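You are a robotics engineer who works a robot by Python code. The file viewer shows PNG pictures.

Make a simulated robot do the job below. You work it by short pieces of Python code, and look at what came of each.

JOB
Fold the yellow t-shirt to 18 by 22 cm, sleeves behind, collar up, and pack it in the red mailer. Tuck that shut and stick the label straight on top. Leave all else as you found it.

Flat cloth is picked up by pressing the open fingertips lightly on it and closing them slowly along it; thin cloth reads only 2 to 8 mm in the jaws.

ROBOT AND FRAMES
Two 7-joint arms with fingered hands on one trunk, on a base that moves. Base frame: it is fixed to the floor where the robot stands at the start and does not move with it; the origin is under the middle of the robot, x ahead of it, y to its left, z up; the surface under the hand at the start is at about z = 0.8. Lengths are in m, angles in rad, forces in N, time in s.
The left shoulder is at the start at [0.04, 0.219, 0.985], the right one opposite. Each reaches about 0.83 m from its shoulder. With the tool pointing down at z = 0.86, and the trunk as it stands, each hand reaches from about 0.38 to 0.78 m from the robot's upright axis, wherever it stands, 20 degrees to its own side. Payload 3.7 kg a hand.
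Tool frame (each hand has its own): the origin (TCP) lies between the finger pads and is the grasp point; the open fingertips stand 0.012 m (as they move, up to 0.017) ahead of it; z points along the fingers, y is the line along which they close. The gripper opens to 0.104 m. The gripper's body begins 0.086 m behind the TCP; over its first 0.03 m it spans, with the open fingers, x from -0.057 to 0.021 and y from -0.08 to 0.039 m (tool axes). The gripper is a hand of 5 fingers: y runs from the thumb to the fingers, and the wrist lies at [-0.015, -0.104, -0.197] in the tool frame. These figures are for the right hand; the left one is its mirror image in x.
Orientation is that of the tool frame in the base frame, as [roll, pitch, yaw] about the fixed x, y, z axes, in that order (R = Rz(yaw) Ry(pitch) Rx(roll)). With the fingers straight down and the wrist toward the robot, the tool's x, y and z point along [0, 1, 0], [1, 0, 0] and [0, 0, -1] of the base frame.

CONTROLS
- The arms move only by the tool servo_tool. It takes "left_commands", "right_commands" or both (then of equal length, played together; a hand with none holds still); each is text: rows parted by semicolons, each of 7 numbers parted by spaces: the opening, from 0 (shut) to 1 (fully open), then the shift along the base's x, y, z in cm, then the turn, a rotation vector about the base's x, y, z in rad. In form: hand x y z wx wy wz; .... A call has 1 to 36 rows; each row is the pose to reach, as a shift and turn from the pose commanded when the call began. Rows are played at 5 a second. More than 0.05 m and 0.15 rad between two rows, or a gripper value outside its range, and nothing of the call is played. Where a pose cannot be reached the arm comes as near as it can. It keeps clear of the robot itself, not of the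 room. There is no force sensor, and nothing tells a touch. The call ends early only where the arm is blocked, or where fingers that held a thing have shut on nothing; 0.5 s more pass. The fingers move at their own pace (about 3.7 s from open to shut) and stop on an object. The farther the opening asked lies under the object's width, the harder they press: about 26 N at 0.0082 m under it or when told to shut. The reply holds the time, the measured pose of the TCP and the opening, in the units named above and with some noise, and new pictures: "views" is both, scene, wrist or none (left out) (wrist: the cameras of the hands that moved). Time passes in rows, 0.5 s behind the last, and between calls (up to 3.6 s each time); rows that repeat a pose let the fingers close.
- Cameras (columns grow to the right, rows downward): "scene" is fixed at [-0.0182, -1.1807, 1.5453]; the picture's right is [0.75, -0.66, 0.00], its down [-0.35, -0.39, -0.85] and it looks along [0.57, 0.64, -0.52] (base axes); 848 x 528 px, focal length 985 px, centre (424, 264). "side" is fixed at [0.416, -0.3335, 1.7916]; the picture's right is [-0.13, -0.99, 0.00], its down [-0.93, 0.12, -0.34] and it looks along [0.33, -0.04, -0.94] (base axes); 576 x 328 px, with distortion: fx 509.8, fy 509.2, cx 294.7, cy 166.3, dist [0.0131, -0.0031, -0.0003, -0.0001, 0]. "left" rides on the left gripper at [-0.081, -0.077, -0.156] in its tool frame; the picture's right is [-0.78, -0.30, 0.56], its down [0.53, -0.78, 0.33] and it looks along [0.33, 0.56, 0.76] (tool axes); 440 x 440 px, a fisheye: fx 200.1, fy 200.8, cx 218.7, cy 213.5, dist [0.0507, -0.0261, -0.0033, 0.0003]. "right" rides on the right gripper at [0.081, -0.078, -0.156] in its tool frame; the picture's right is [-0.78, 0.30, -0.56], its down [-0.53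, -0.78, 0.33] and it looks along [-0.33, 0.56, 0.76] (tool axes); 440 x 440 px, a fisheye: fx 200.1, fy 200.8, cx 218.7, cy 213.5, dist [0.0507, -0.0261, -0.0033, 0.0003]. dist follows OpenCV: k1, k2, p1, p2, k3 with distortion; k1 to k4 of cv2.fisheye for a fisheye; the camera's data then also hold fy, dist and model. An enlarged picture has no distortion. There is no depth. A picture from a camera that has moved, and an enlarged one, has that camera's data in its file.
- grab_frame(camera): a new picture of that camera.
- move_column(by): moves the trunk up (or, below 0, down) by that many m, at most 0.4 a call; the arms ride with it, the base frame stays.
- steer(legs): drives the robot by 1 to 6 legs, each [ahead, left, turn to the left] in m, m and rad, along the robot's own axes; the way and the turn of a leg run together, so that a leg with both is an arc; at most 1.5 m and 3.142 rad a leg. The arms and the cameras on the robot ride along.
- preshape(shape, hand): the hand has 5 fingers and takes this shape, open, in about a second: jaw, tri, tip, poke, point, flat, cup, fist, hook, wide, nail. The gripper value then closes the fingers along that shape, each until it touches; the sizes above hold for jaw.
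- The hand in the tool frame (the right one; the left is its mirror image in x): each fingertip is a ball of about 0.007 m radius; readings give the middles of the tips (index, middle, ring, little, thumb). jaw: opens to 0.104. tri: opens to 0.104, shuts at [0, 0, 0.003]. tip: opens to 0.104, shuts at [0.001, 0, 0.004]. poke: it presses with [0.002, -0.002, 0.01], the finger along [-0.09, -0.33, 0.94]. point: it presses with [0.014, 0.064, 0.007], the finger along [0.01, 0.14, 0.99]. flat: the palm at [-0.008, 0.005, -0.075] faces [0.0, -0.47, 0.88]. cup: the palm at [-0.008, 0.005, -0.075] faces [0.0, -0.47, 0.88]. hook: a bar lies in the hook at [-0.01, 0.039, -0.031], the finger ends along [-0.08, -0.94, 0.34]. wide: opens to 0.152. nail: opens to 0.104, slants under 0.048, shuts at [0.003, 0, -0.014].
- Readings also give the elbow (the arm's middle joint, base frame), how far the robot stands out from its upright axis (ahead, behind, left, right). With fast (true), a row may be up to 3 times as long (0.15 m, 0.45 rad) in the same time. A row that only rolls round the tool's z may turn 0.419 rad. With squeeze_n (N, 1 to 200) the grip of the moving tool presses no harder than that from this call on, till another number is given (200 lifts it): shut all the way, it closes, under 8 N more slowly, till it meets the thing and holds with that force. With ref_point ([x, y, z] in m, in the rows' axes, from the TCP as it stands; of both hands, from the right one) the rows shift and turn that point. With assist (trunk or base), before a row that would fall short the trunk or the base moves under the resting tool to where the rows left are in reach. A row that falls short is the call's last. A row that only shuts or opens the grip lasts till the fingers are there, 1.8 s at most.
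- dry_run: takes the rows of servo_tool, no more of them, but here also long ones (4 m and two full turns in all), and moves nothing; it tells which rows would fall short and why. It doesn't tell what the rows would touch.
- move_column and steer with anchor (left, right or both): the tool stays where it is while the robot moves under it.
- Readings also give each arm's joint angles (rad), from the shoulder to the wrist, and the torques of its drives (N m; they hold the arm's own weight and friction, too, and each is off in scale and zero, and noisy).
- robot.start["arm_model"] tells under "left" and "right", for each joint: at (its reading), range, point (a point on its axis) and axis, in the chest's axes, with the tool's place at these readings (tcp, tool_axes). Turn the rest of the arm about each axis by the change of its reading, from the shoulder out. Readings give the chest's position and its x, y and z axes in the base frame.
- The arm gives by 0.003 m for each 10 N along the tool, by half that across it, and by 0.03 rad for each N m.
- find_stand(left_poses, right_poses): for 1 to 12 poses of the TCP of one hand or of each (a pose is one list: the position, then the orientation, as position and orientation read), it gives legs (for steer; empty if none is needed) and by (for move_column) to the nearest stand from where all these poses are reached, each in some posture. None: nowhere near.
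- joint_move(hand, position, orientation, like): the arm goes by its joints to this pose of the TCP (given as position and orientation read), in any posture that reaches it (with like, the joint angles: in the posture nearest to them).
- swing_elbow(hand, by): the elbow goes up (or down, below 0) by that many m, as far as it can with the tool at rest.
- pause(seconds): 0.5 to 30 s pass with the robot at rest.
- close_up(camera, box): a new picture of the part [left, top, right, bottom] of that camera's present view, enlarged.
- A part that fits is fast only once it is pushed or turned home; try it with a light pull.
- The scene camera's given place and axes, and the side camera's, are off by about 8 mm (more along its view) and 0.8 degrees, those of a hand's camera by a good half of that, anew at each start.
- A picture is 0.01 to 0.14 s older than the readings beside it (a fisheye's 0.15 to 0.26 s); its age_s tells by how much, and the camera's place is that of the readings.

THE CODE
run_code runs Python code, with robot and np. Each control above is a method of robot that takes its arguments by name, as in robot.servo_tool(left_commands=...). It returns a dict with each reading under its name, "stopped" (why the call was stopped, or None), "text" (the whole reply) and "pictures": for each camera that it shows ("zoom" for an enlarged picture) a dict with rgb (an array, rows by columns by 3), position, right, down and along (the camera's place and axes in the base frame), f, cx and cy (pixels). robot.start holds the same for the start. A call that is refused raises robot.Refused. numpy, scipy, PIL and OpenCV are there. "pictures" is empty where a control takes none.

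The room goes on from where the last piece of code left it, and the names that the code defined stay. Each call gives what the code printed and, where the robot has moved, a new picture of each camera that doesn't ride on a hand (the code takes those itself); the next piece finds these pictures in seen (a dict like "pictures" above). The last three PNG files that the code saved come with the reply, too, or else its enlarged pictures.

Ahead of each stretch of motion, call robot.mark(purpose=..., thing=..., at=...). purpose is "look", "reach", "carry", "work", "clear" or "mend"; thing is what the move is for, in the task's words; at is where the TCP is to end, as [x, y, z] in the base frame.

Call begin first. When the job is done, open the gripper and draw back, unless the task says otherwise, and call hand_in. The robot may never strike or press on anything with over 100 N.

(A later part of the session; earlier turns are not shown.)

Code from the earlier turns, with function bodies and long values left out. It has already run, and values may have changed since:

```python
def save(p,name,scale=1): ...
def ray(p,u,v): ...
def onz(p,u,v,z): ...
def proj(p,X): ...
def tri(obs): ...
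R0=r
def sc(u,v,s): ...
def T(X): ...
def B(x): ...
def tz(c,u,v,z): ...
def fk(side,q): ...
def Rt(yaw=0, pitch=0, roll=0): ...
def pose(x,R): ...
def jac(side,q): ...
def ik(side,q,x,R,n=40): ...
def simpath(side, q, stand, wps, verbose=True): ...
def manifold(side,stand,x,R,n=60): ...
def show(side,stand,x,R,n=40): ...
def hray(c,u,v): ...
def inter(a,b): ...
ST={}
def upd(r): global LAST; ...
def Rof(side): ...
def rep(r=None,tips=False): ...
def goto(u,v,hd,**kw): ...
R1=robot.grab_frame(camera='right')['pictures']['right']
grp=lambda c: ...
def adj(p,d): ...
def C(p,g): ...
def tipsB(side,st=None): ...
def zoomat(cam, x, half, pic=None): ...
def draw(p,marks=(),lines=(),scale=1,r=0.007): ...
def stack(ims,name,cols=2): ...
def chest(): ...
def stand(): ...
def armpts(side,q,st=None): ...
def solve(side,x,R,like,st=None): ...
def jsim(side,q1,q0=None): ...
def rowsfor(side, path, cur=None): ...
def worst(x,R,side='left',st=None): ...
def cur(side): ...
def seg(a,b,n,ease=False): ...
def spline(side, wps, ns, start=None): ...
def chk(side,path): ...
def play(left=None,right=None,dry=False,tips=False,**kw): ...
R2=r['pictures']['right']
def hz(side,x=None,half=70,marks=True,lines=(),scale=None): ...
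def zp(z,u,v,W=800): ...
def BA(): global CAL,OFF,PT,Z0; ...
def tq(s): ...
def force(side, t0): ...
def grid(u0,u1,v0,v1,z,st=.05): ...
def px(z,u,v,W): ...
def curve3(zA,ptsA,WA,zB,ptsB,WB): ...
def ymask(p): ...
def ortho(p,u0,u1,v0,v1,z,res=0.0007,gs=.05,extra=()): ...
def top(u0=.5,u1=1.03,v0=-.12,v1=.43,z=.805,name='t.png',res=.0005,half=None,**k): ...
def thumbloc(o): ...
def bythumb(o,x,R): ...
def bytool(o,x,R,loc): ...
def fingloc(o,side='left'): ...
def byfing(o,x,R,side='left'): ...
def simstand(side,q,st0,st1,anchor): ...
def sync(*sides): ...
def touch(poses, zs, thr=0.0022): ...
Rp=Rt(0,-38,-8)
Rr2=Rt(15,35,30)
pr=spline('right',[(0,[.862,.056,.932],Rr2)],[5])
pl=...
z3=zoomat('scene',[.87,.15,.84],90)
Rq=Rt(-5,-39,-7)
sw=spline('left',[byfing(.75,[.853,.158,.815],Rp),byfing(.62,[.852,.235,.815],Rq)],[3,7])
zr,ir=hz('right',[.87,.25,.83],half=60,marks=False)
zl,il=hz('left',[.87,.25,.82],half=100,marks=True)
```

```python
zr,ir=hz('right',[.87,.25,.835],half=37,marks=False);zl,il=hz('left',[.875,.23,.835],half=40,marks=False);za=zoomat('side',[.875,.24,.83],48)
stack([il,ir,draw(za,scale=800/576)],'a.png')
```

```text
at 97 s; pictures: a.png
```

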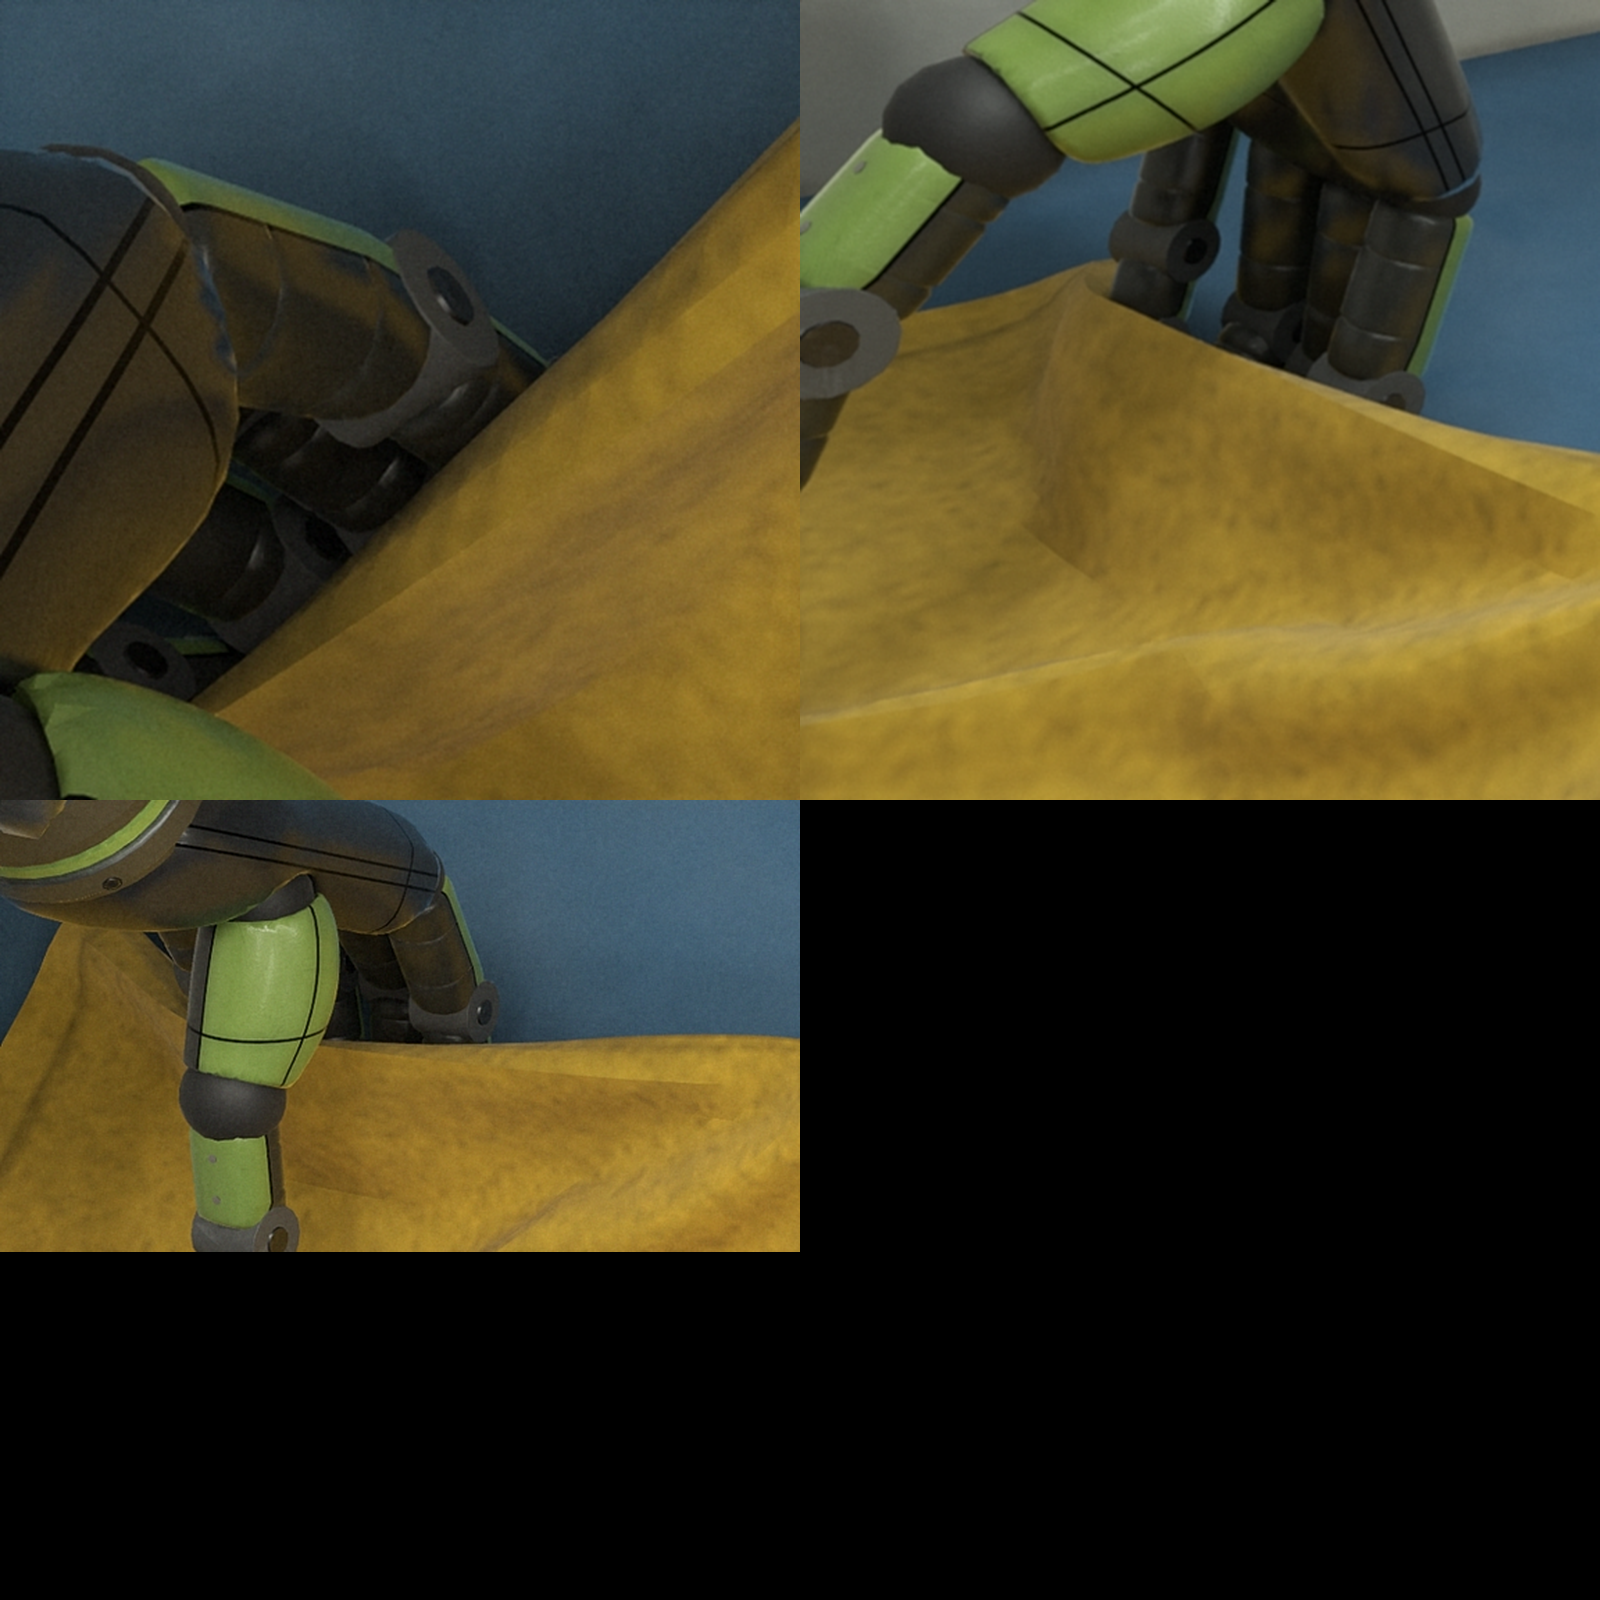

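```python
Rq=Rt(-5,-39,-6)
sw=spline('left',[byfing(.6,[.856,.30,.815],Rq),byfing(.55,[.864,.312,.834],Rt(-3,-39,-4))],[6,4])
print([round(worst(w[1],w[2]),3) for w in sw[::3]])
r=play(sw,None,tips=False)
zr,ir=hz('right',[.87,.3,.835],half=37,marks=False);zl,il=hz('left',[.875,.29,.835],half=60,marks=True);za=zoomat('side',[.875,.29,.83],48)
stack([il,ir,draw(za,scale=800/576)],'a.png')
```

```text
[np.float64(0.327), np.float64(0.328), np.float64(0.324), np.float64(0.316)]
t 99.0 base [ 0.3281 -0.1024] hd 6.6 chest z 1.1377 out [0.64, 0.36, 0.43, 0.38]
  left [0.8388 0.3102 0.8597] op 0.0574 elb [0.592 0.291 1.04 ] q [ 1.16  0.49 -0.61  0.76  0.81 -1.8  -0.1 ]
  right [0.8619 0.0572 0.9325] op 0.0022 elb [ 0.683 -0.387  1.045] q [ 1.26  0.4  -1.63  1.8  -0.12 -0.85  1.95]
   left err mm [-0.1  0.6 -0. ] rot [ 0.001  0.002 -0.001]
at 99 s; pictures: scene, side, a.png
```

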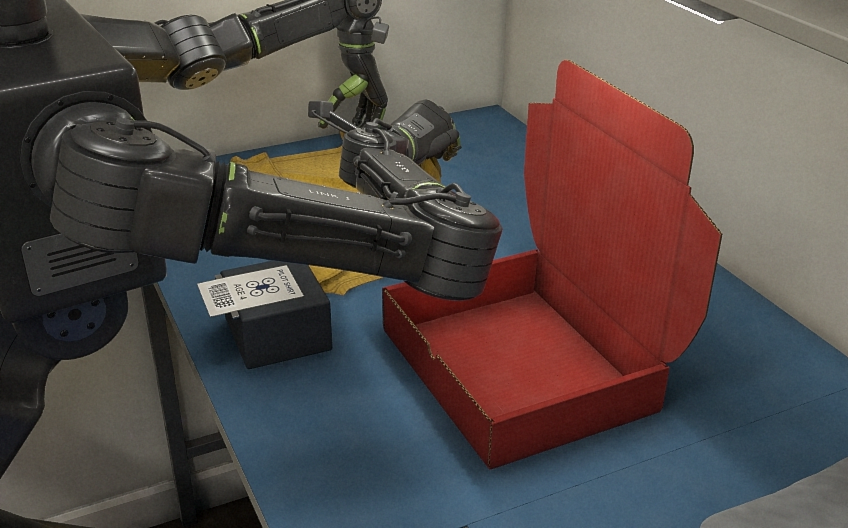

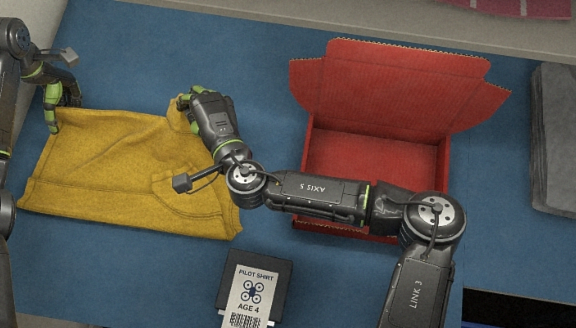

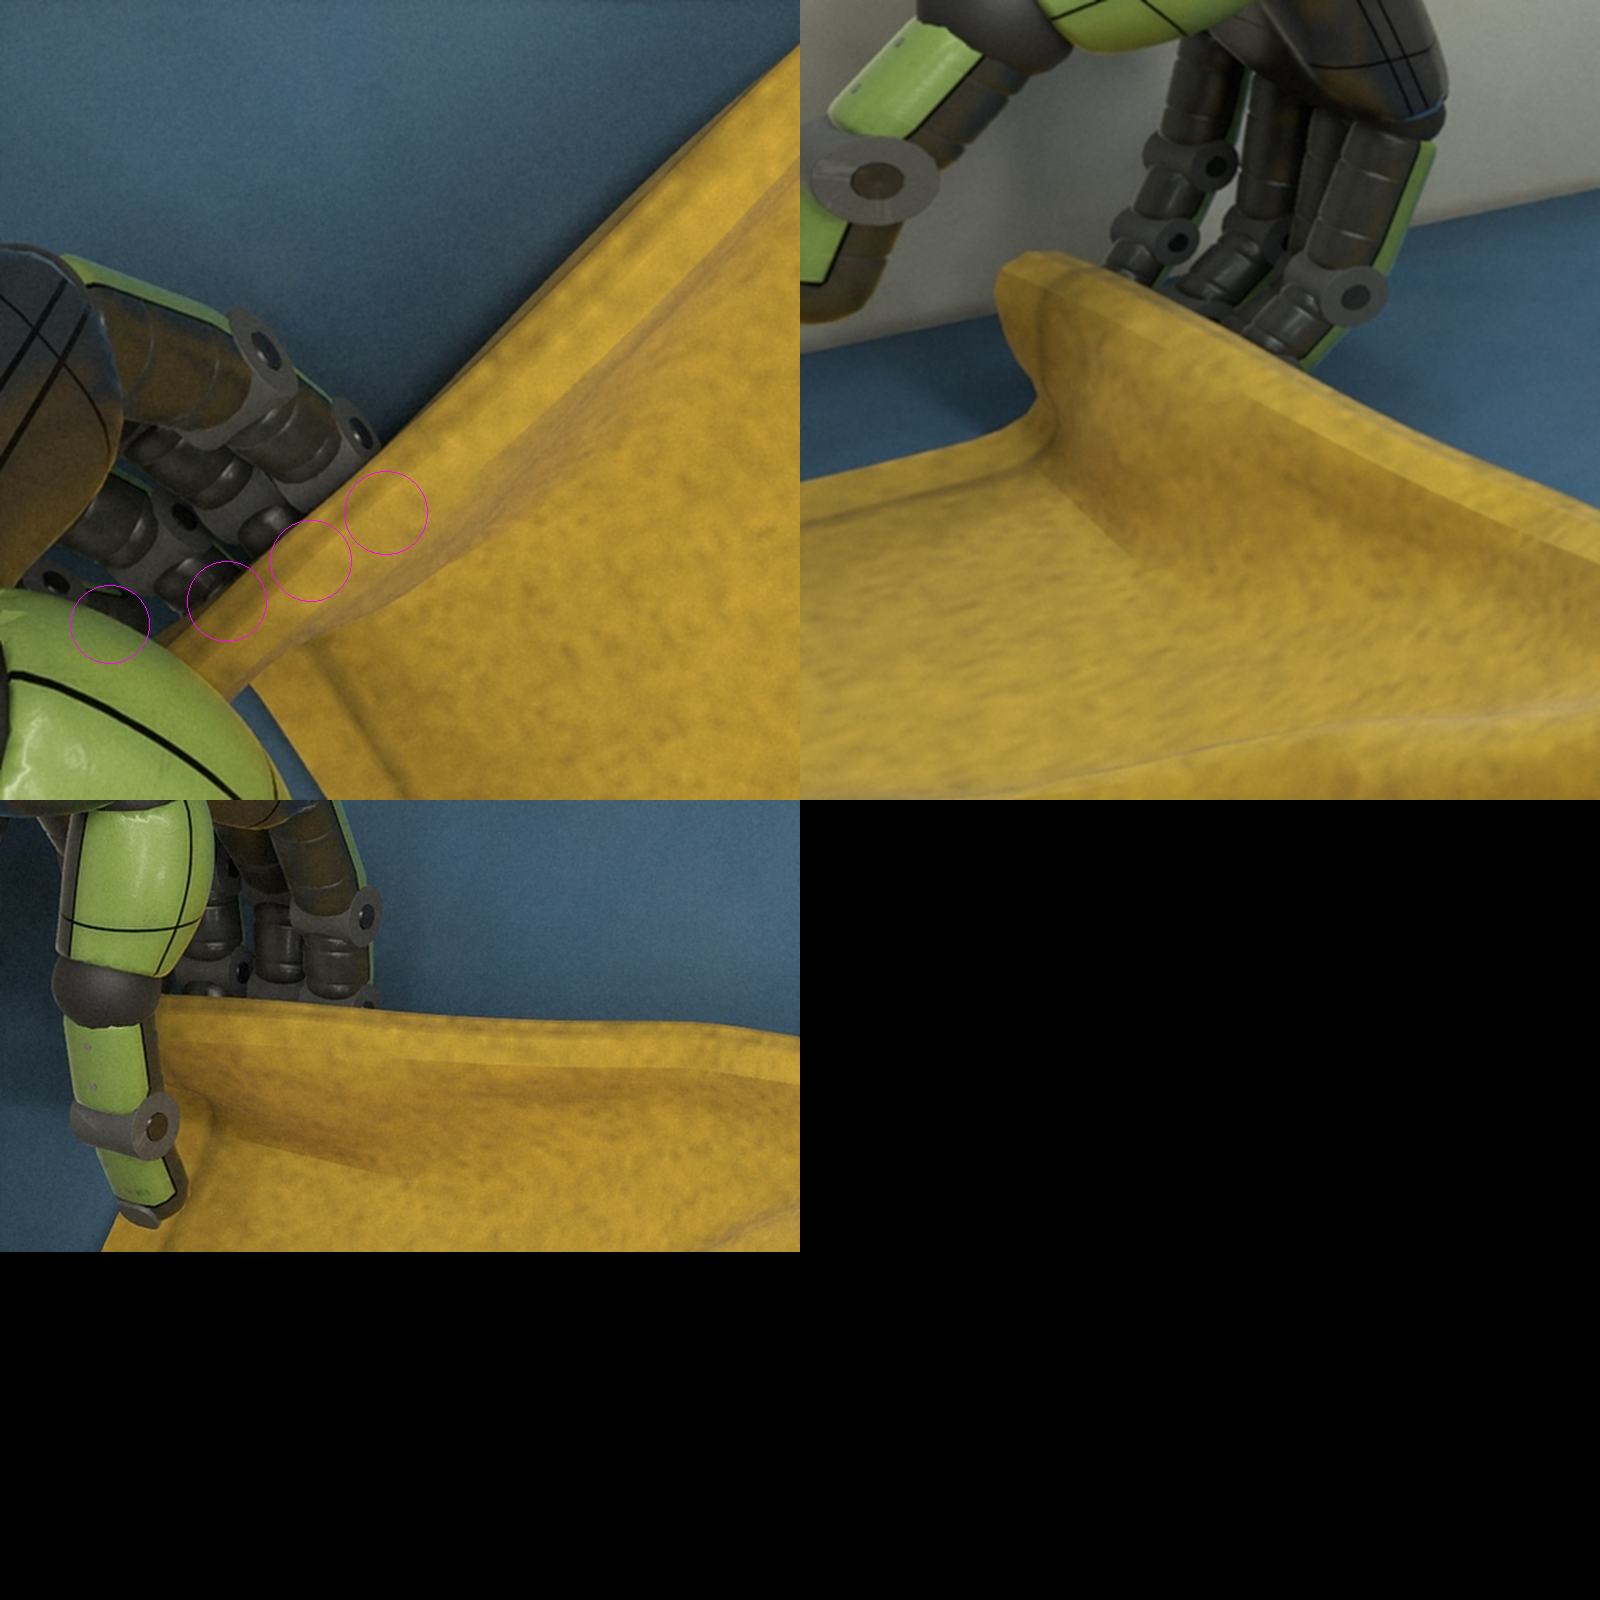

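```python
sw=spline('left',[byfing(.35,[.858,.314,.831],Rt(-2,-35,-3)),byfing(0,[.858,.314,.831],Rt(0,-28,0))],[4,7])
print([round(worst(w[1],w[2]),3) for w in sw[::3]])
r=play(sw+[sw[-1]]*2,None,tips=True)
zr,ir=hz('right',[.86,.3,.835],half=37,marks=False);zl,il=hz('left',[.86,.29,.835],half=60,marks=False)
stack([il,ir],'a.png');zz=top()
```

```text
[np.float64(0.321), np.float64(0.334), np.float64(0.342), np.float64(0.345)]
t 102.3 base [ 0.3281 -0.1024] hd 6.6 chest z 1.1377 out [0.65, 0.36, 0.46, 0.38]
  left [0.8536 0.31   0.8372] op 0.0 elb [0.563 0.307 1.007] q [ 1.01  0.56 -0.56  1.01  0.79 -1.65 -0.01]
     tips [[-0.006, 0.0021, 0.0033], [0.0098, 0.0004, 0.0052], [0.027, -0.0011, 0.0012], [0.0423, 0.001, -0.0119], [0.0012, -0.007, 0.0049]] tq [16.58, 6.08, 6.44, 4.88, 0.02, 0.33, -0.15]
  right [0.8618 0.0574 0.9325] op 0.0022 elb [ 0.683 -0.387  1.045] q [ 1.26  0.4  -1.63  1.8  -0.12 -0.85  1.95]
     tips [[0.0095, 0.0043, 0.0017], [-0.0128, 0.0094, 0.0026], [-0.0275, 0.0045, 0.0016], [-0.0432, 0.0061, -0.0122], [-0.0014, 0.0079, -0.0033]] tq [17.95, -0.85, 5.1, 0.99, -0.92, 0.07, -0.04]
   left err mm [-0.1  0.  -0.6] rot [-0.002 -0.    -0.   ]
at 102 s; pictures: scene, side, a.png, t.png
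```

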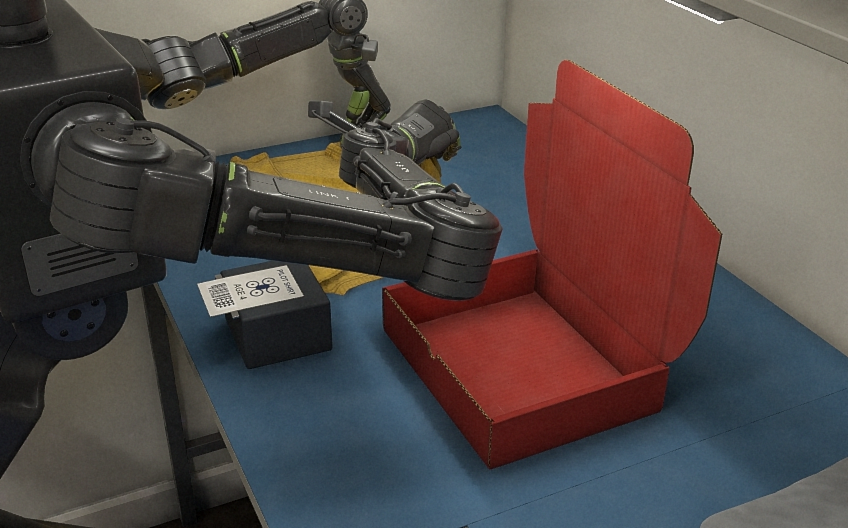

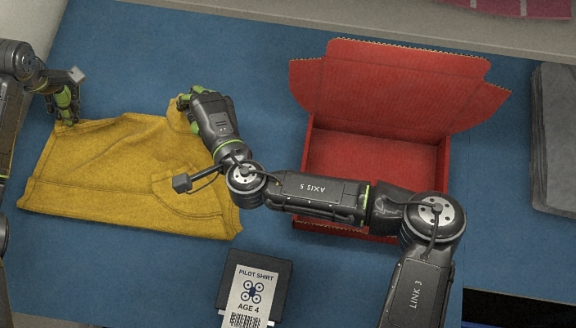

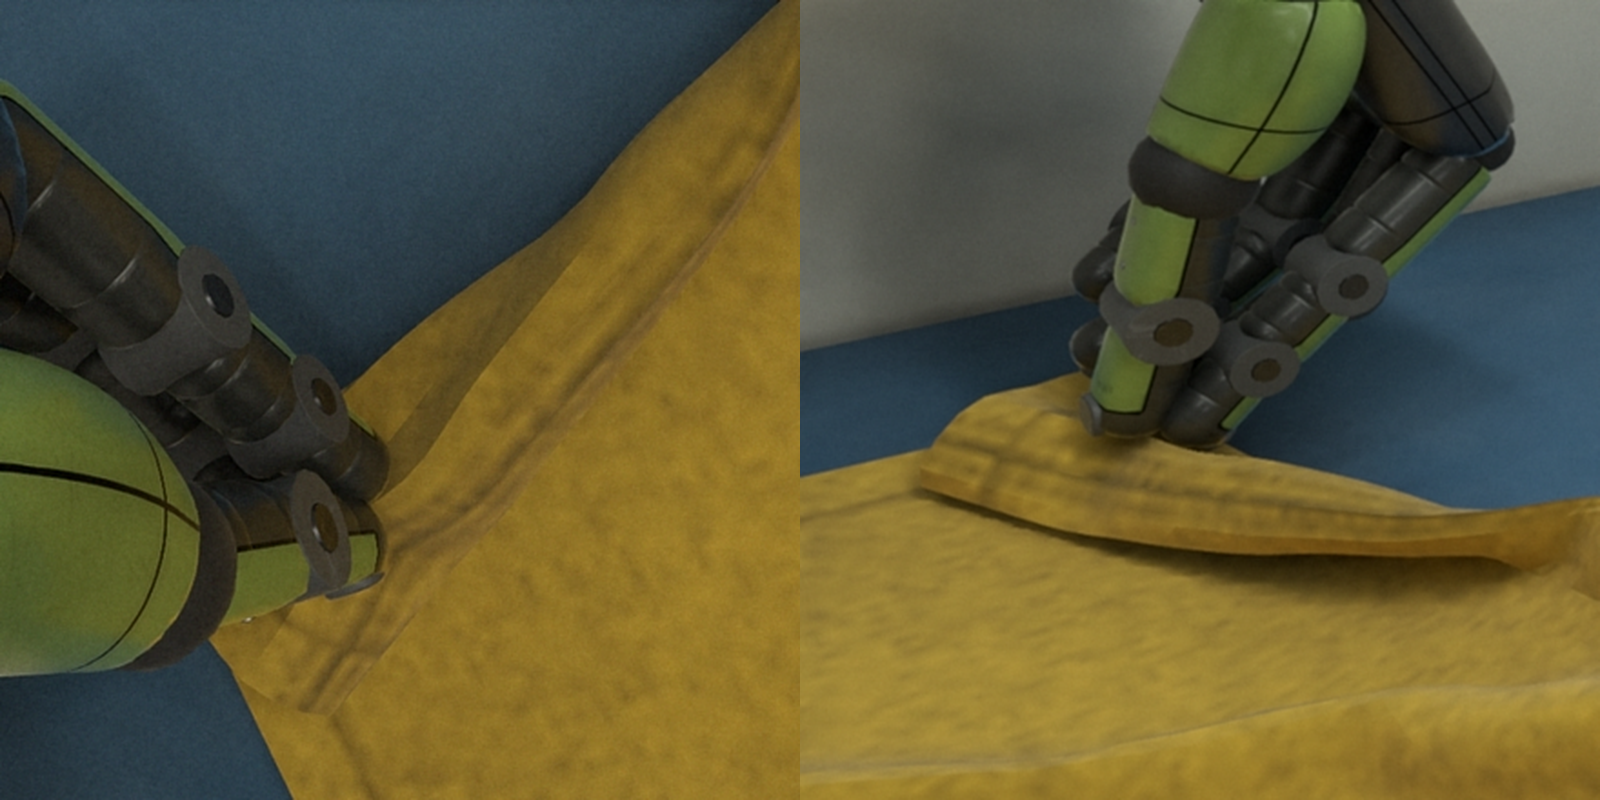

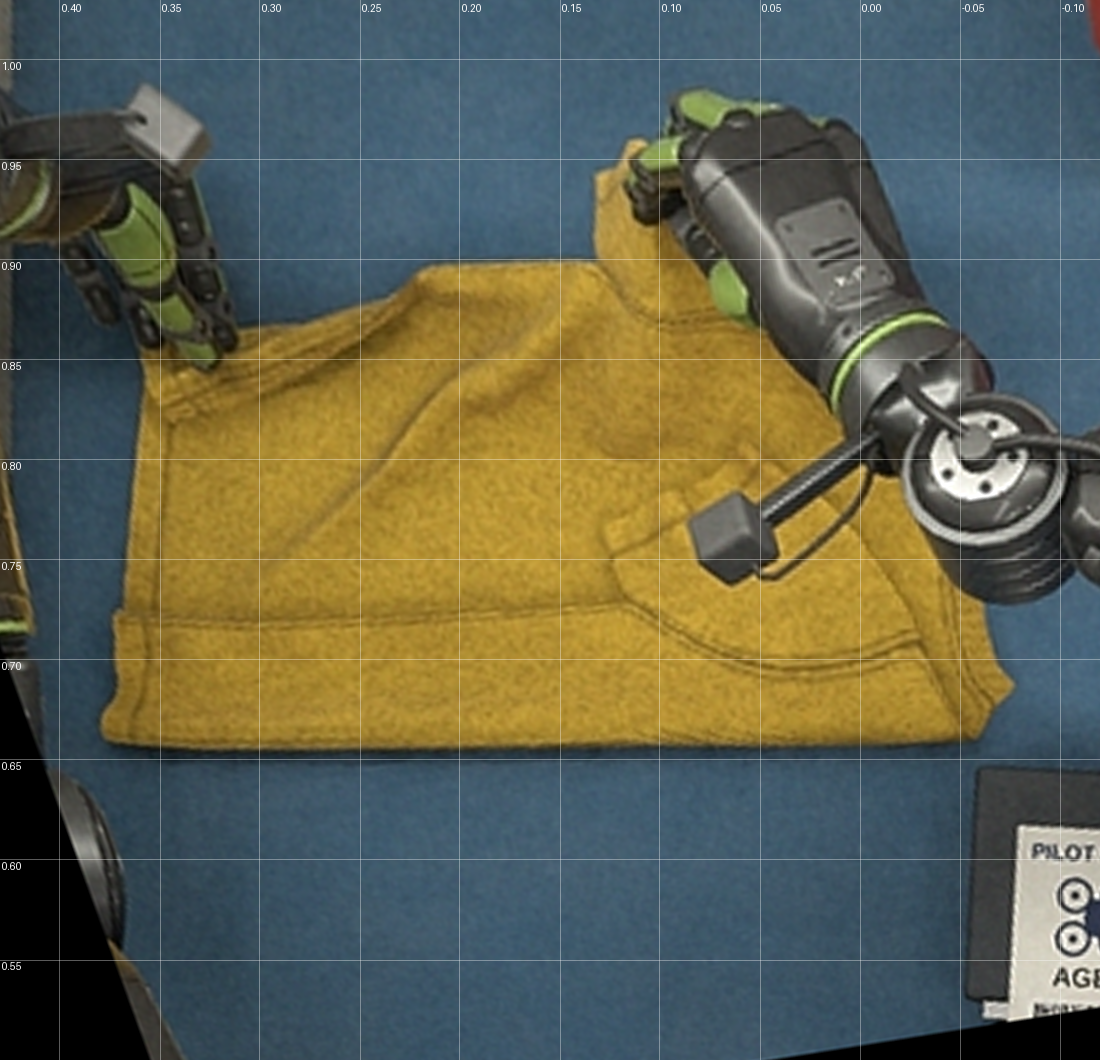

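```python
curve3(zr,[(120,485),(250,530),(430,553),(600,556),(700,557)],800,zl,[(320,712),(410,610),(540,440),(660,290),(770,150)],800)
robot.mark(purpose='mend',thing='yellow t-shirt: new grip on the far side edge',at=list(map(float,B([.82,.3,.835]))))
pr=spline('right',[(0,[.856,.052,.908],Rt(15,33,28)),(0,[.825,.05,.908],Rt(15,32,26)),(0,[.79,.05,.897],Rt(15,30,24))],[4,4,4])
Rs=Rt(8,32)
pl=spline('left',[(.15,[.845,.295,.875],Rt(2,-12)),bythumb(.6,[.785,.225,.86],Rs)],[4,8])
play(pl,pr,dry=True)
q=simpath('left',ST['left_joint angles'],stand(),[(w[1],w[2]) for w in pl[1::2]]+[(w[1],w[2]) for w in [bythumb(.6,[.80,.2,.822],Rs),bythumb(.6,[.83,.3,.822],Rs),(0,[.785,.34,.83],Rt(8,20))]])
```

```text
[0.8139 0.3549 0.799 ] 14.61
[0.8247 0.3262 0.796 ] 0.74
[0.8396 0.2846 0.804 ] 1.76
[0.8529 0.2457 0.817 ] 2.22
[0.8627 0.2264 0.822 ] 12.26
12 rows {'left': (np.float64(0.013), 0.097), 'right': (np.float64(0.01), 0.012)} ['every row is in reach', 'left fingertips at the last pose, as now bent (base frame): [[0.851, -0.015, 0.881], [0.852, 0.002, 0.88], [0.852, 0.018, 0.882], [0.848, 0.034, 0.894], [0.846, -0.007, 0.877]]'] worst elbow v 0.423
left [0.85 0.3  0.86] err 0.000 0.00 elb [0.54 0.33 0.99] maxv 0.33 wr [0.82 0.32 1.08] [ 0.9  0.6 -0.5  1.2  0.8 -1.6  0.1]
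left [0.84 0.3  0.88] err 0.000 0.00 elb [0.51 0.34 0.98] maxv 0.34 wr [0.78 0.31 1.09] [ 0.8  0.7 -0.4  1.5  0.8 -1.6  0.2]
left [0.84 0.28 0.88] err 0.000 0.00 elb [0.47 0.35 0.96] maxv 0.35 wr [0.74 0.29 1.08] [ 0.7  0.8 -0.4  1.7  0.7 -1.4  0.3]
left [0.83 0.27 0.88] err 0.000 0.00 elb [0.44 0.35 0.94] maxv 0.35 wr [0.69 0.27 1.06] [ 0.5  0.8 -0.3  1.9  0.6 -1.3  0.4]
left [0.82 0.25 0.88] err 0.000 0.00 elb [0.4  0.35 0.92] maxv 0.35 wr [0.66 0.24 1.03] [ 0.3  0.8 -0.3  2.   0.4 -1.1  0.6]
left [0.82 0.23 0.88] err 0.000 0.00 elb [0.37 0.32 0.89] maxv 0.34 wr [0.62 0.22 1.  ] [ 0.1  0.7 -0.2  2.1  0.1 -1.   0.7]
left [0.83 0.2  0.85] err 0.000 0.00 elb [0.38 0.29 0.87] maxv 0.31 wr [0.64 0.19 0.96] [ 0.1  0.6 -0.3  2.  -0.  -0.9  0.7]
left [0.86 0.3  0.85] err 0.000 0.00 elb [0.38 0.35 0.92] maxv 0.35 wr [0.67 0.29 0.96] [ 0.2  0.8 -0.3  1.8  0.2 -0.7  0.6]
left [0.78 0.34 0.83] err 0.000 0.00 elb [0.33 0.4  0.98] maxv 0.40 wr [0.62 0.33 0.98] [ 0.   1.1 -0.2  1.9  0.5 -0.7  0.7]
at 102 s; pictures: scene, side
```

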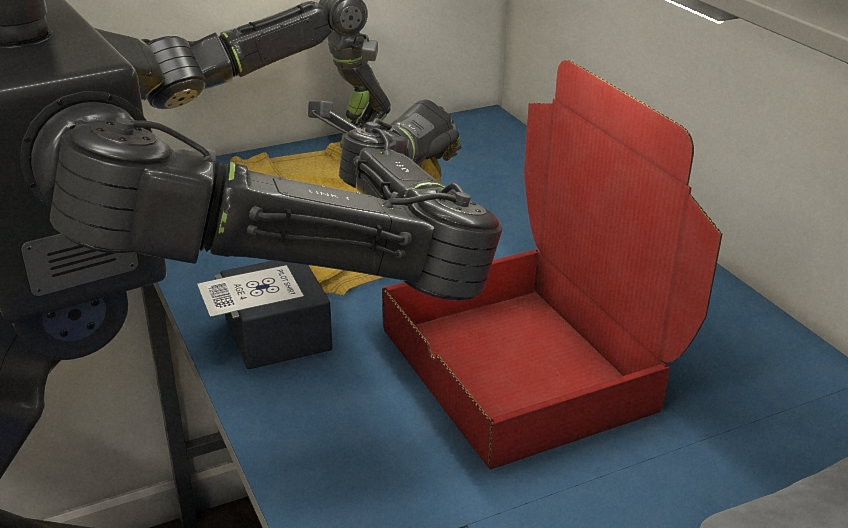

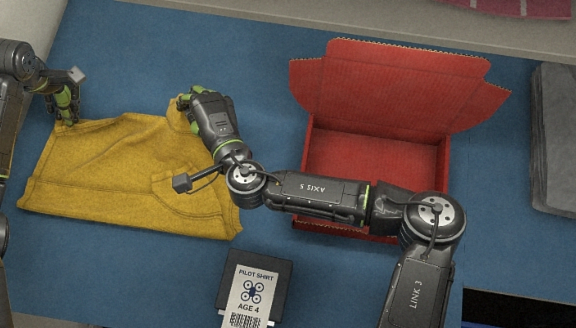

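```python
pl=spline('left',[(.15,[.858,.285,.875],Rt(2,-16)),(.55,[.85,.215,.89],Rt(8,5))],[4,8])
q=simpath('left',ST['left_joint angles'],stand(),[(w[1],w[2]) for w in pl[1::2]])
st1=(.28,-.14,35,stand()[3])
q=simstand('left',q,stand(),st1,True);print(armpts('left',q,st1))
simpath('left',q,st1,[(w[1],w[2]) for w in [bythumb(.6,[.785,.2,.85],Rs),bythumb(.6,[.80,.2,.822],Rs),bythumb(.6,[.83,.3,.822],Rs),(0,[.785,.34,.83],Rt(8,20))]])
qr=simpath('right',ST['right_joint angles'],stand(),[(w[1],w[2]) for w in pr[3::4]])
qr=simstand('right',qr,stand(),st1,True);print(armpts('right',qr,st1),qr)
simpath('right',qr,st1,[([.74,.05,.835],Rt(15,15,5))])
for z in (.05,.1,.15,.2,.3): print(z,'board',T(onz(C(R0,'R'),*sc(300,690,2),z))[1],T(onz(C(R1,'R'),*sc(185,705,2),z))[1],T(onz(C(R2,'R'),*sc(340,790,2),z))[1])
```

```text
left [0.86 0.3  0.86] err 0.000 0.00 elb [0.55 0.32 1.  ] maxv 0.32 wr [0.83 0.31 1.08] [ 1.   0.6 -0.5  1.2  0.8 -1.6  0.1]
left [0.86 0.28 0.88] err 0.000 0.00 elb [0.54 0.32 0.99] maxv 0.32 wr [0.81 0.3  1.09] [ 0.9  0.6 -0.5  1.3  0.8 -1.6  0.2]
left [0.86 0.27 0.88] err 0.000 0.00 elb [0.53 0.33 0.98] maxv 0.33 wr [0.79 0.28 1.09] [ 0.8  0.6 -0.5  1.5  0.7 -1.6  0.3]
left [0.86 0.25 0.89] err 0.000 0.00 elb [0.51 0.33 0.97] maxv 0.33 wr [0.77 0.26 1.09] [ 0.8  0.7 -0.5  1.6  0.7 -1.5  0.4]
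left [0.85 0.23 0.89] err 0.000 0.00 elb [0.5  0.33 0.96] maxv 0.33 wr [0.75 0.24 1.09] [ 0.7  0.7 -0.5  1.7  0.6 -1.5  0.5]
left [0.85 0.22 0.89] err 0.000 0.00 elb [0.49 0.32 0.94] maxv 0.33 wr [0.73 0.21 1.08] [ 0.7  0.6 -0.5  1.8  0.5 -1.5  0.6]
{'tcp': array([0.85 , 0.215, 0.89 ]), 'elb': array([0.4413, 0.2063, 1.0143]), 'wr': array([0.7278, 0.2128, 1.0774]), 'cam': array([0.7698, 0.1128, 1.0424]), 'lit': array([0.8995, 0.2795, 0.9152]), 'th': array([0.7859, 0.206 , 0.8843])}
left [0.82 0.2  0.87] err 0.000 0.00 elb [0.34 0.22 0.91] maxv 0.22 wr [0.62 0.19 0.99] [ 0.7  0.2 -0.7  1.5  0.2 -0.7  0.4]
left [0.83 0.2  0.85] err 0.000 0.00 elb [0.35 0.21 0.91] maxv 0.21 wr [0.64 0.19 0.96] [ 0.7  0.1 -0.8  1.3  0.2 -0.6  0.4]
left [0.86 0.3  0.85] err 0.000 0.00 elb [0.38 0.25 0.97] maxv 0.25 wr [0.67 0.29 0.96] [ 1.   0.2 -0.9  0.9  0.7 -0.4  0.1]
left [0.78 0.34 0.83] err 0.000 0.00 elb [0.33 0.3  0.97] maxv 0.30 wr [0.62 0.33 0.98] [ 1.   0.4 -0.9  1.2  0.8 -0.6  0.1]
right [0.86 0.05 0.91] err 0.000 0.00 elb [ 0.68 -0.39  1.04] maxv -0.39 wr [ 0.71 -0.1   0.99] [ 1.2  0.4 -1.7  1.8 -0.1 -0.9  1.9]
right [0.82 0.05 0.91] err 0.000 0.00 elb [ 0.69 -0.38  1.04] maxv -0.38 wr [ 0.68 -0.09  1.  ] [ 1.2  0.4 -1.7  1.9 -0.1 -1.   1.9]
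right [0.79 0.05 0.9 ] err 0.000 0.00 elb [ 0.68 -0.38  1.03] maxv -0.38 wr [ 0.64 -0.09  1.  ] [ 1.2  0.4 -1.7  2.  -0.1 -1.2  1.9]
{'tcp': array([0.79 , 0.05 , 0.897]), 'elb': array([ 0.7353, -0.3598,  1.0502]), 'wr': array([ 0.6428, -0.0867,  0.9956]), 'cam': array([0.6304, 0.025 , 1.0153]), 'lit': array([0.8581, 0.0059, 0.9227]), 'th': array([0.7356, 0.0354, 0.8645])} [ 1.1715  0.8437 -1.643   2.1493 -0.1194 -1.3087  2.0334]
right [0.74 0.05 0.84] err 0.000 0.00 elb [ 0.74 -0.28  1.03] maxv -0.28 wr [ 0.6  -0.02  1.  ] [ 1.2  0.6 -1.6  2.1  0.3 -1.7  1.9]
0.05 board -0.6272139736039529 -0.5782576420550414 -0.7257254949912353
0.1 board -0.6089248064649139 -0.5694267111224243 -0.6942226932350661
0.15 board -0.590635639325875 -0.5605957801898074 -0.662719891478897
0.2 board -0.572346472186836 -0.5517648492571903 -0.6312170897227278
0.3 board -0.5357681379087582 -0.5341029873919562 -0.5682114862103894
at 102 s; pictures: none, as the robot has not moved
```

```python
r=play(pl,pr)
r=goto(.28,-.14,35,anchor='both');rep(r);sync();print(r['text'].split('chest axes')[-1])
zr,ir=hz('right',[.83,.17,.83],half=75,marks=False);zl,il=hz('left',[.83,.2,.82],half=120,marks=False);stack([il,ir],'a.png');zz=top()
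```

```text
t 105.4 base [ 0.3281 -0.1024] hd 6.6 chest z 1.1383 out [0.62, 0.36, 0.49, 0.37]
  left [0.8494 0.2149 0.8895] op 0.0563 elb [0.49  0.329 0.949] q [ 0.66  0.66 -0.48  1.85  0.53 -1.47  0.57]
  right [0.7894 0.0511 0.8976] op 0.0022 elb [ 0.68  -0.376  1.029] q [ 1.21  0.36 -1.69  1.99 -0.09 -1.16  1.9 ]
   left err mm [-0.6 -0.1 -0.5] rot [ 0.001  0.004 -0.003]
   right err mm [-0.6  1.1  0.6] rot [-0.    -0.003  0.001]
leg [-0.05893979919403471, -0.01824472755062944, 0.49637657012293956]
t 110.4 base [ 0.2745 -0.1343] hd 34.7 chest z 1.1381 out [0.74, 0.36, 0.28, 0.51]
  left [0.8499 0.2134 0.8901] op 0.0563 elb [0.438 0.208 1.012] q [ 1.11 -0.04 -0.75  0.94  0.54 -1.13  0.2 ]
  right [0.79   0.0493 0.8972] op 0.0022 elb [ 0.733 -0.361  1.051] q [ 1.18  0.84 -1.65  2.16 -0.12 -1.32  2.03]
: [[0.9488, 0.3159, -0.0028], [-0.3159, 0.9488, 0.0011], [0.003, -0.0002, 1.0]]
at 110 s; pictures: scene, side, a.png, t.png
```

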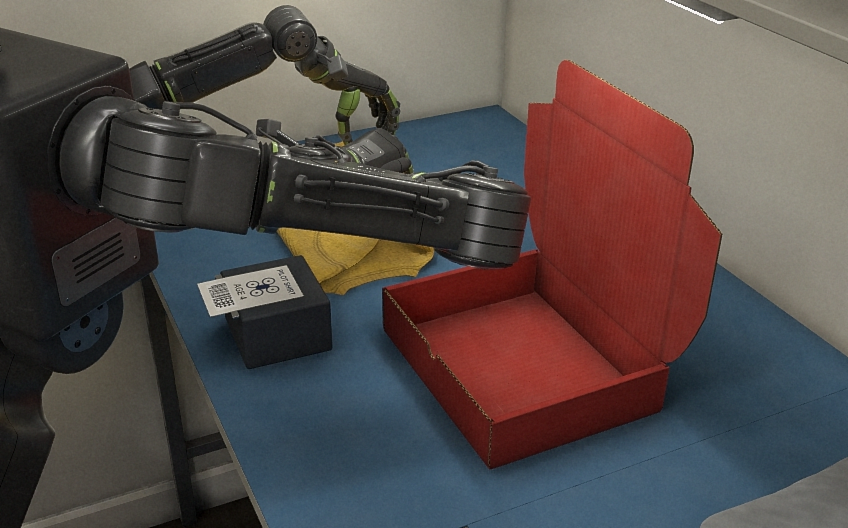

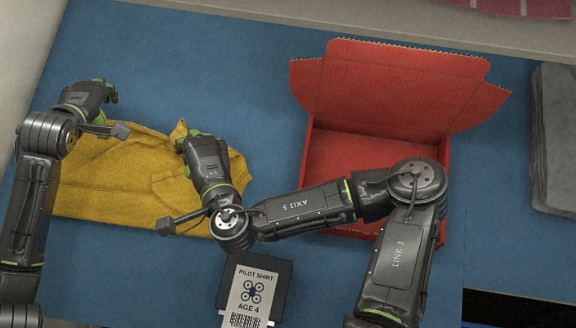

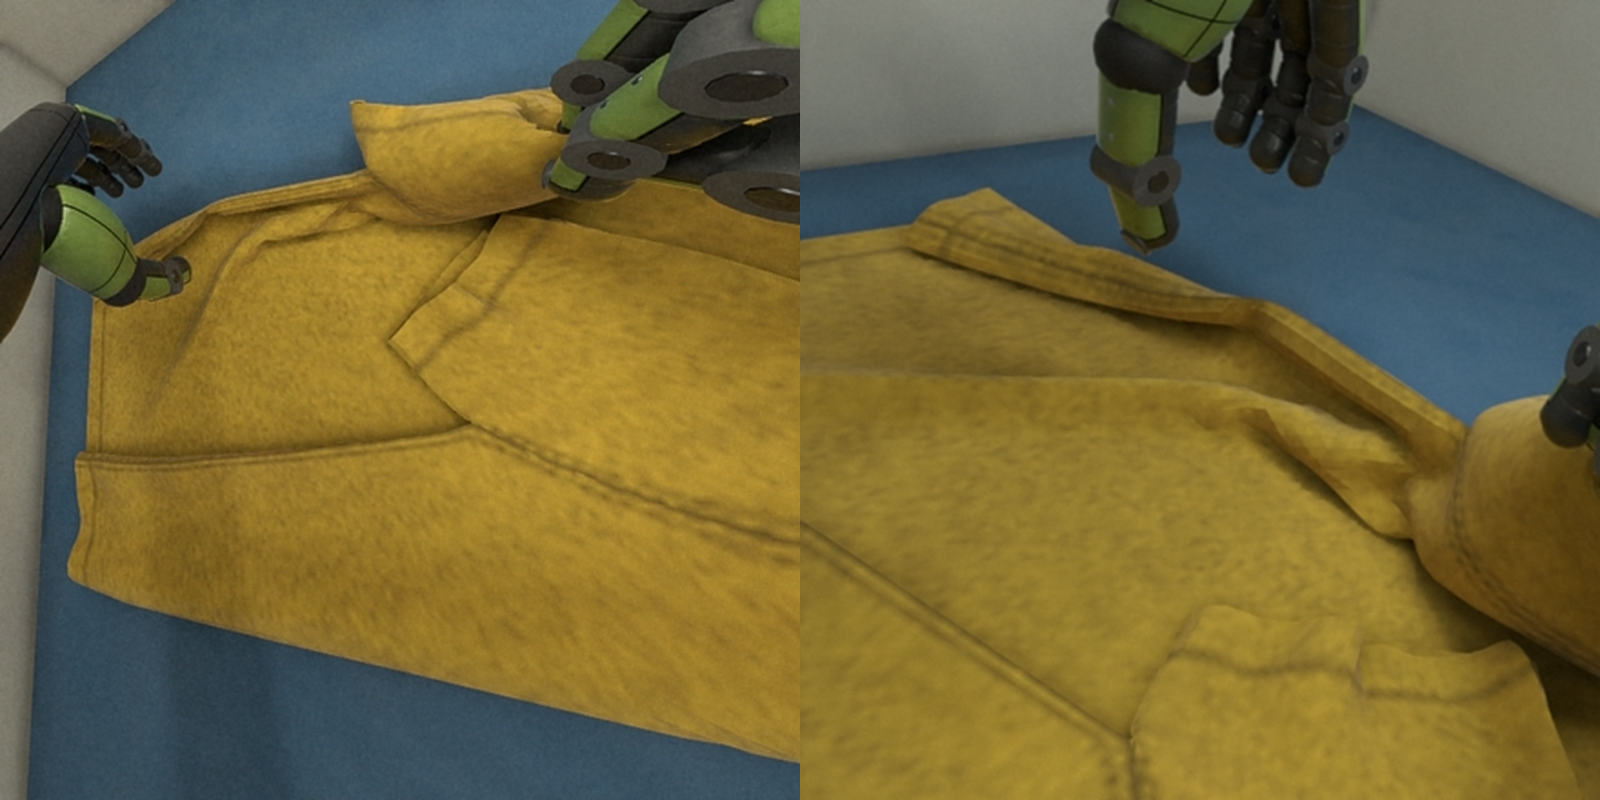

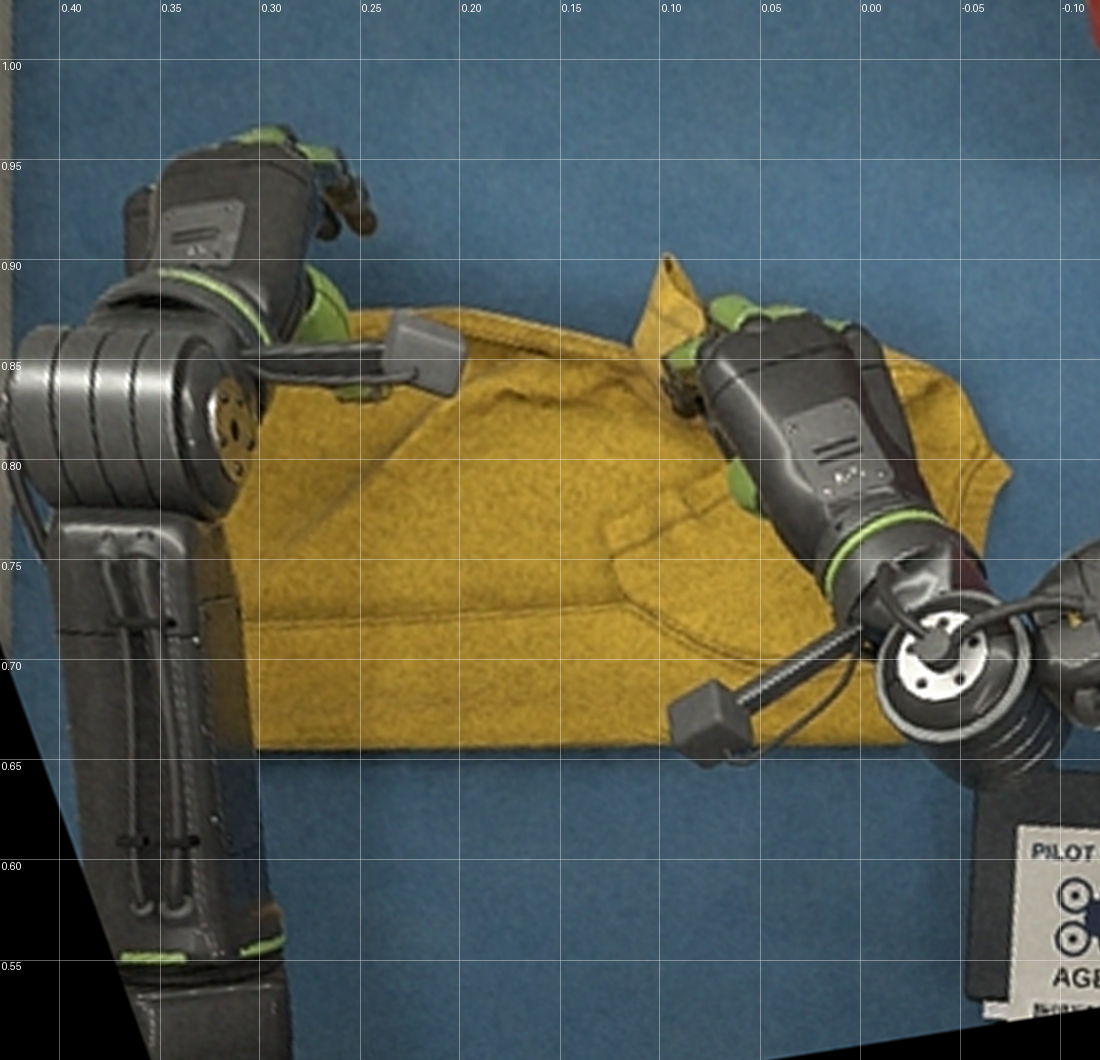

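```python
X,e=tri([(zl,*px(zl,213,205,800)),(zr,*px(zr,458,303,800))]);print('kink',T(X),e)
X,e=tri([(zl,*px(zl,372,175,800)),(zr,*px(zr,665,435,800))]);print('armpit',T(X),e)
X,e=tri([(zl,*px(zl,353,102,800)),(zz,*proj(zz,B([.902,.096,.805])))]);print('cuff',T(X),e)
for u,v in [(105,248),(190,190),(270,245),(330,318),(430,328)]:print(T(onz(zr,*px(zr,u,v,800),.81)))
zr2,ir=hz('right',[.845,.25,.82],half=37,marks=False);zl2,il=hz('left',[.845,.22,.82],half=50,marks=False);stack([il,ir],'a.png')
```

```text
kink [0.8641 0.2045 0.8318] [0.0063, 0.0063]
armpit [0.8405 0.0998 0.8431] [0.0024, 0.0024]
cuff [0.8872 0.0848 0.8455] [0.0021, 0.0021]
[0.81   0.3343 0.81  ]
[0.864  0.3668 0.81  ]
[0.8592 0.31   0.81  ]
[0.8401 0.2519 0.81  ]
[0.8648 0.2252 0.81  ]
at 110 s; pictures: a.png
```

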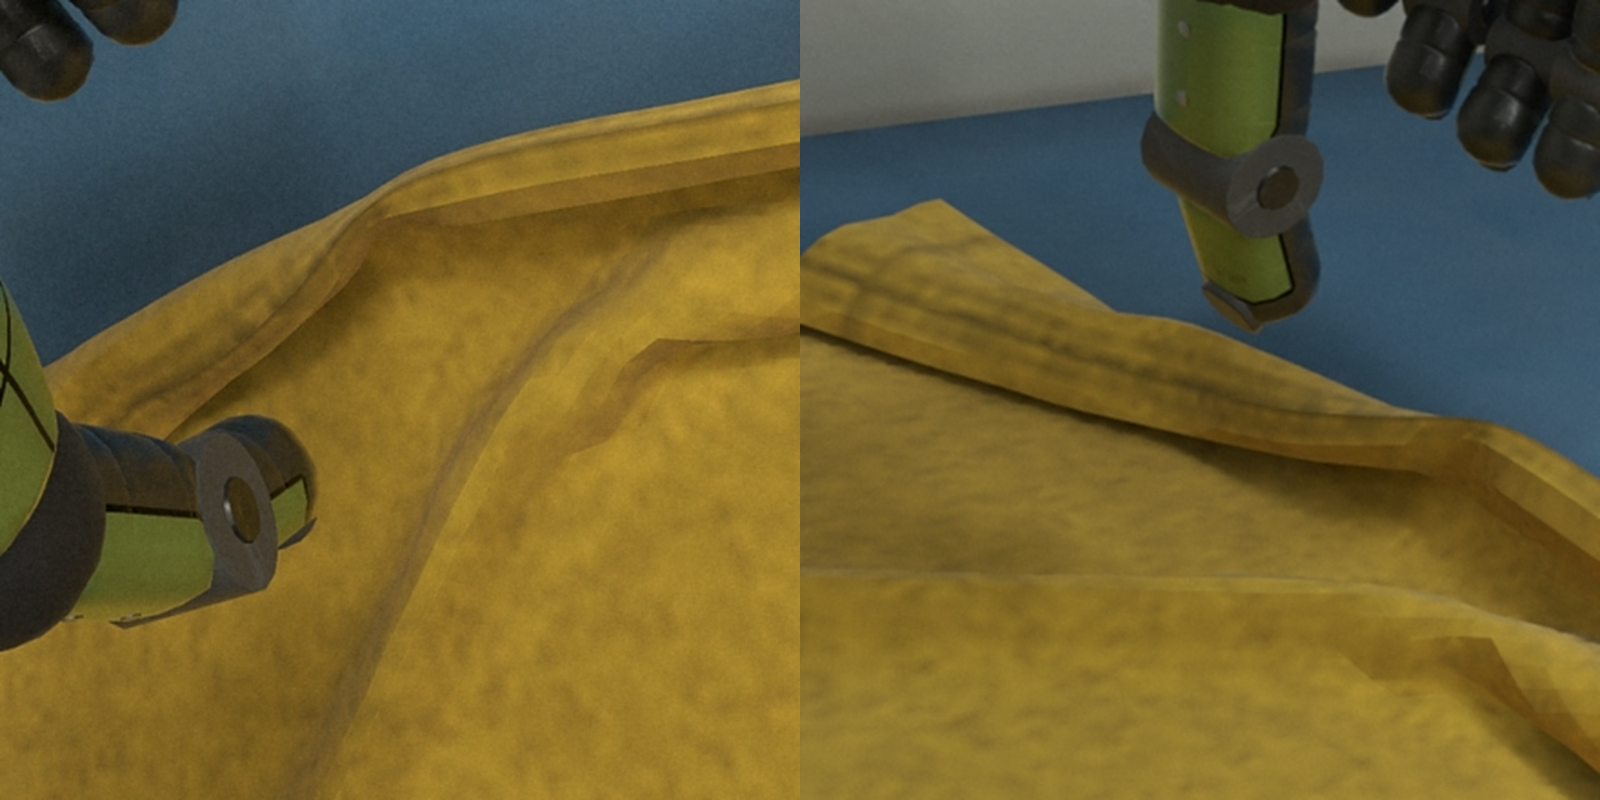

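```python
Rs=Rt(5,32)
pl=spline('left',[bythumb(.42,[.826,.21,.845],Rt(6,26)),bythumb(.38,[.836,.212,.823],Rs),bythumb(.38,[.85,.216,.819],Rs)],[5,3,3])
sw=spline('left',[bythumb(.38,[.848,.27,.819],Rs),bythumb(.38,[.843,.322,.819],Rs)],[4,4],start=pl[-1])
play(pl+sw,None,dry=True)
r=play(pl,None)
zr,ir=hz('right',[.845,.24,.82],half=37,marks=False);zl,il=hz('left',half=60,marks=False);stack([il,ir],'a.png')
```

```text
19 rows {'left': (np.float64(0.014), 0.073)} ['every row is in reach'] worst elbow v 0.29
t 113.6 base [ 0.2745 -0.1342] hd 34.7 chest z 1.1381 out [0.74, 0.36, 0.3, 0.51]
  left [0.8707 0.2195 0.8362] op 0.04 elb [0.381 0.21  0.935] q [ 0.83  0.06 -0.76  1.06  0.4  -0.48  0.2 ]
  right [0.7898 0.0493 0.8972] op 0.0022 elb [ 0.733 -0.361  1.051] q [ 1.18  0.85 -1.65  2.16 -0.12 -1.31  2.04]
   left err mm [-1.2  1.6 -0.1] rot [-0.005 -0.001 -0.005]
at 114 s; pictures: scene, side, a.png
```

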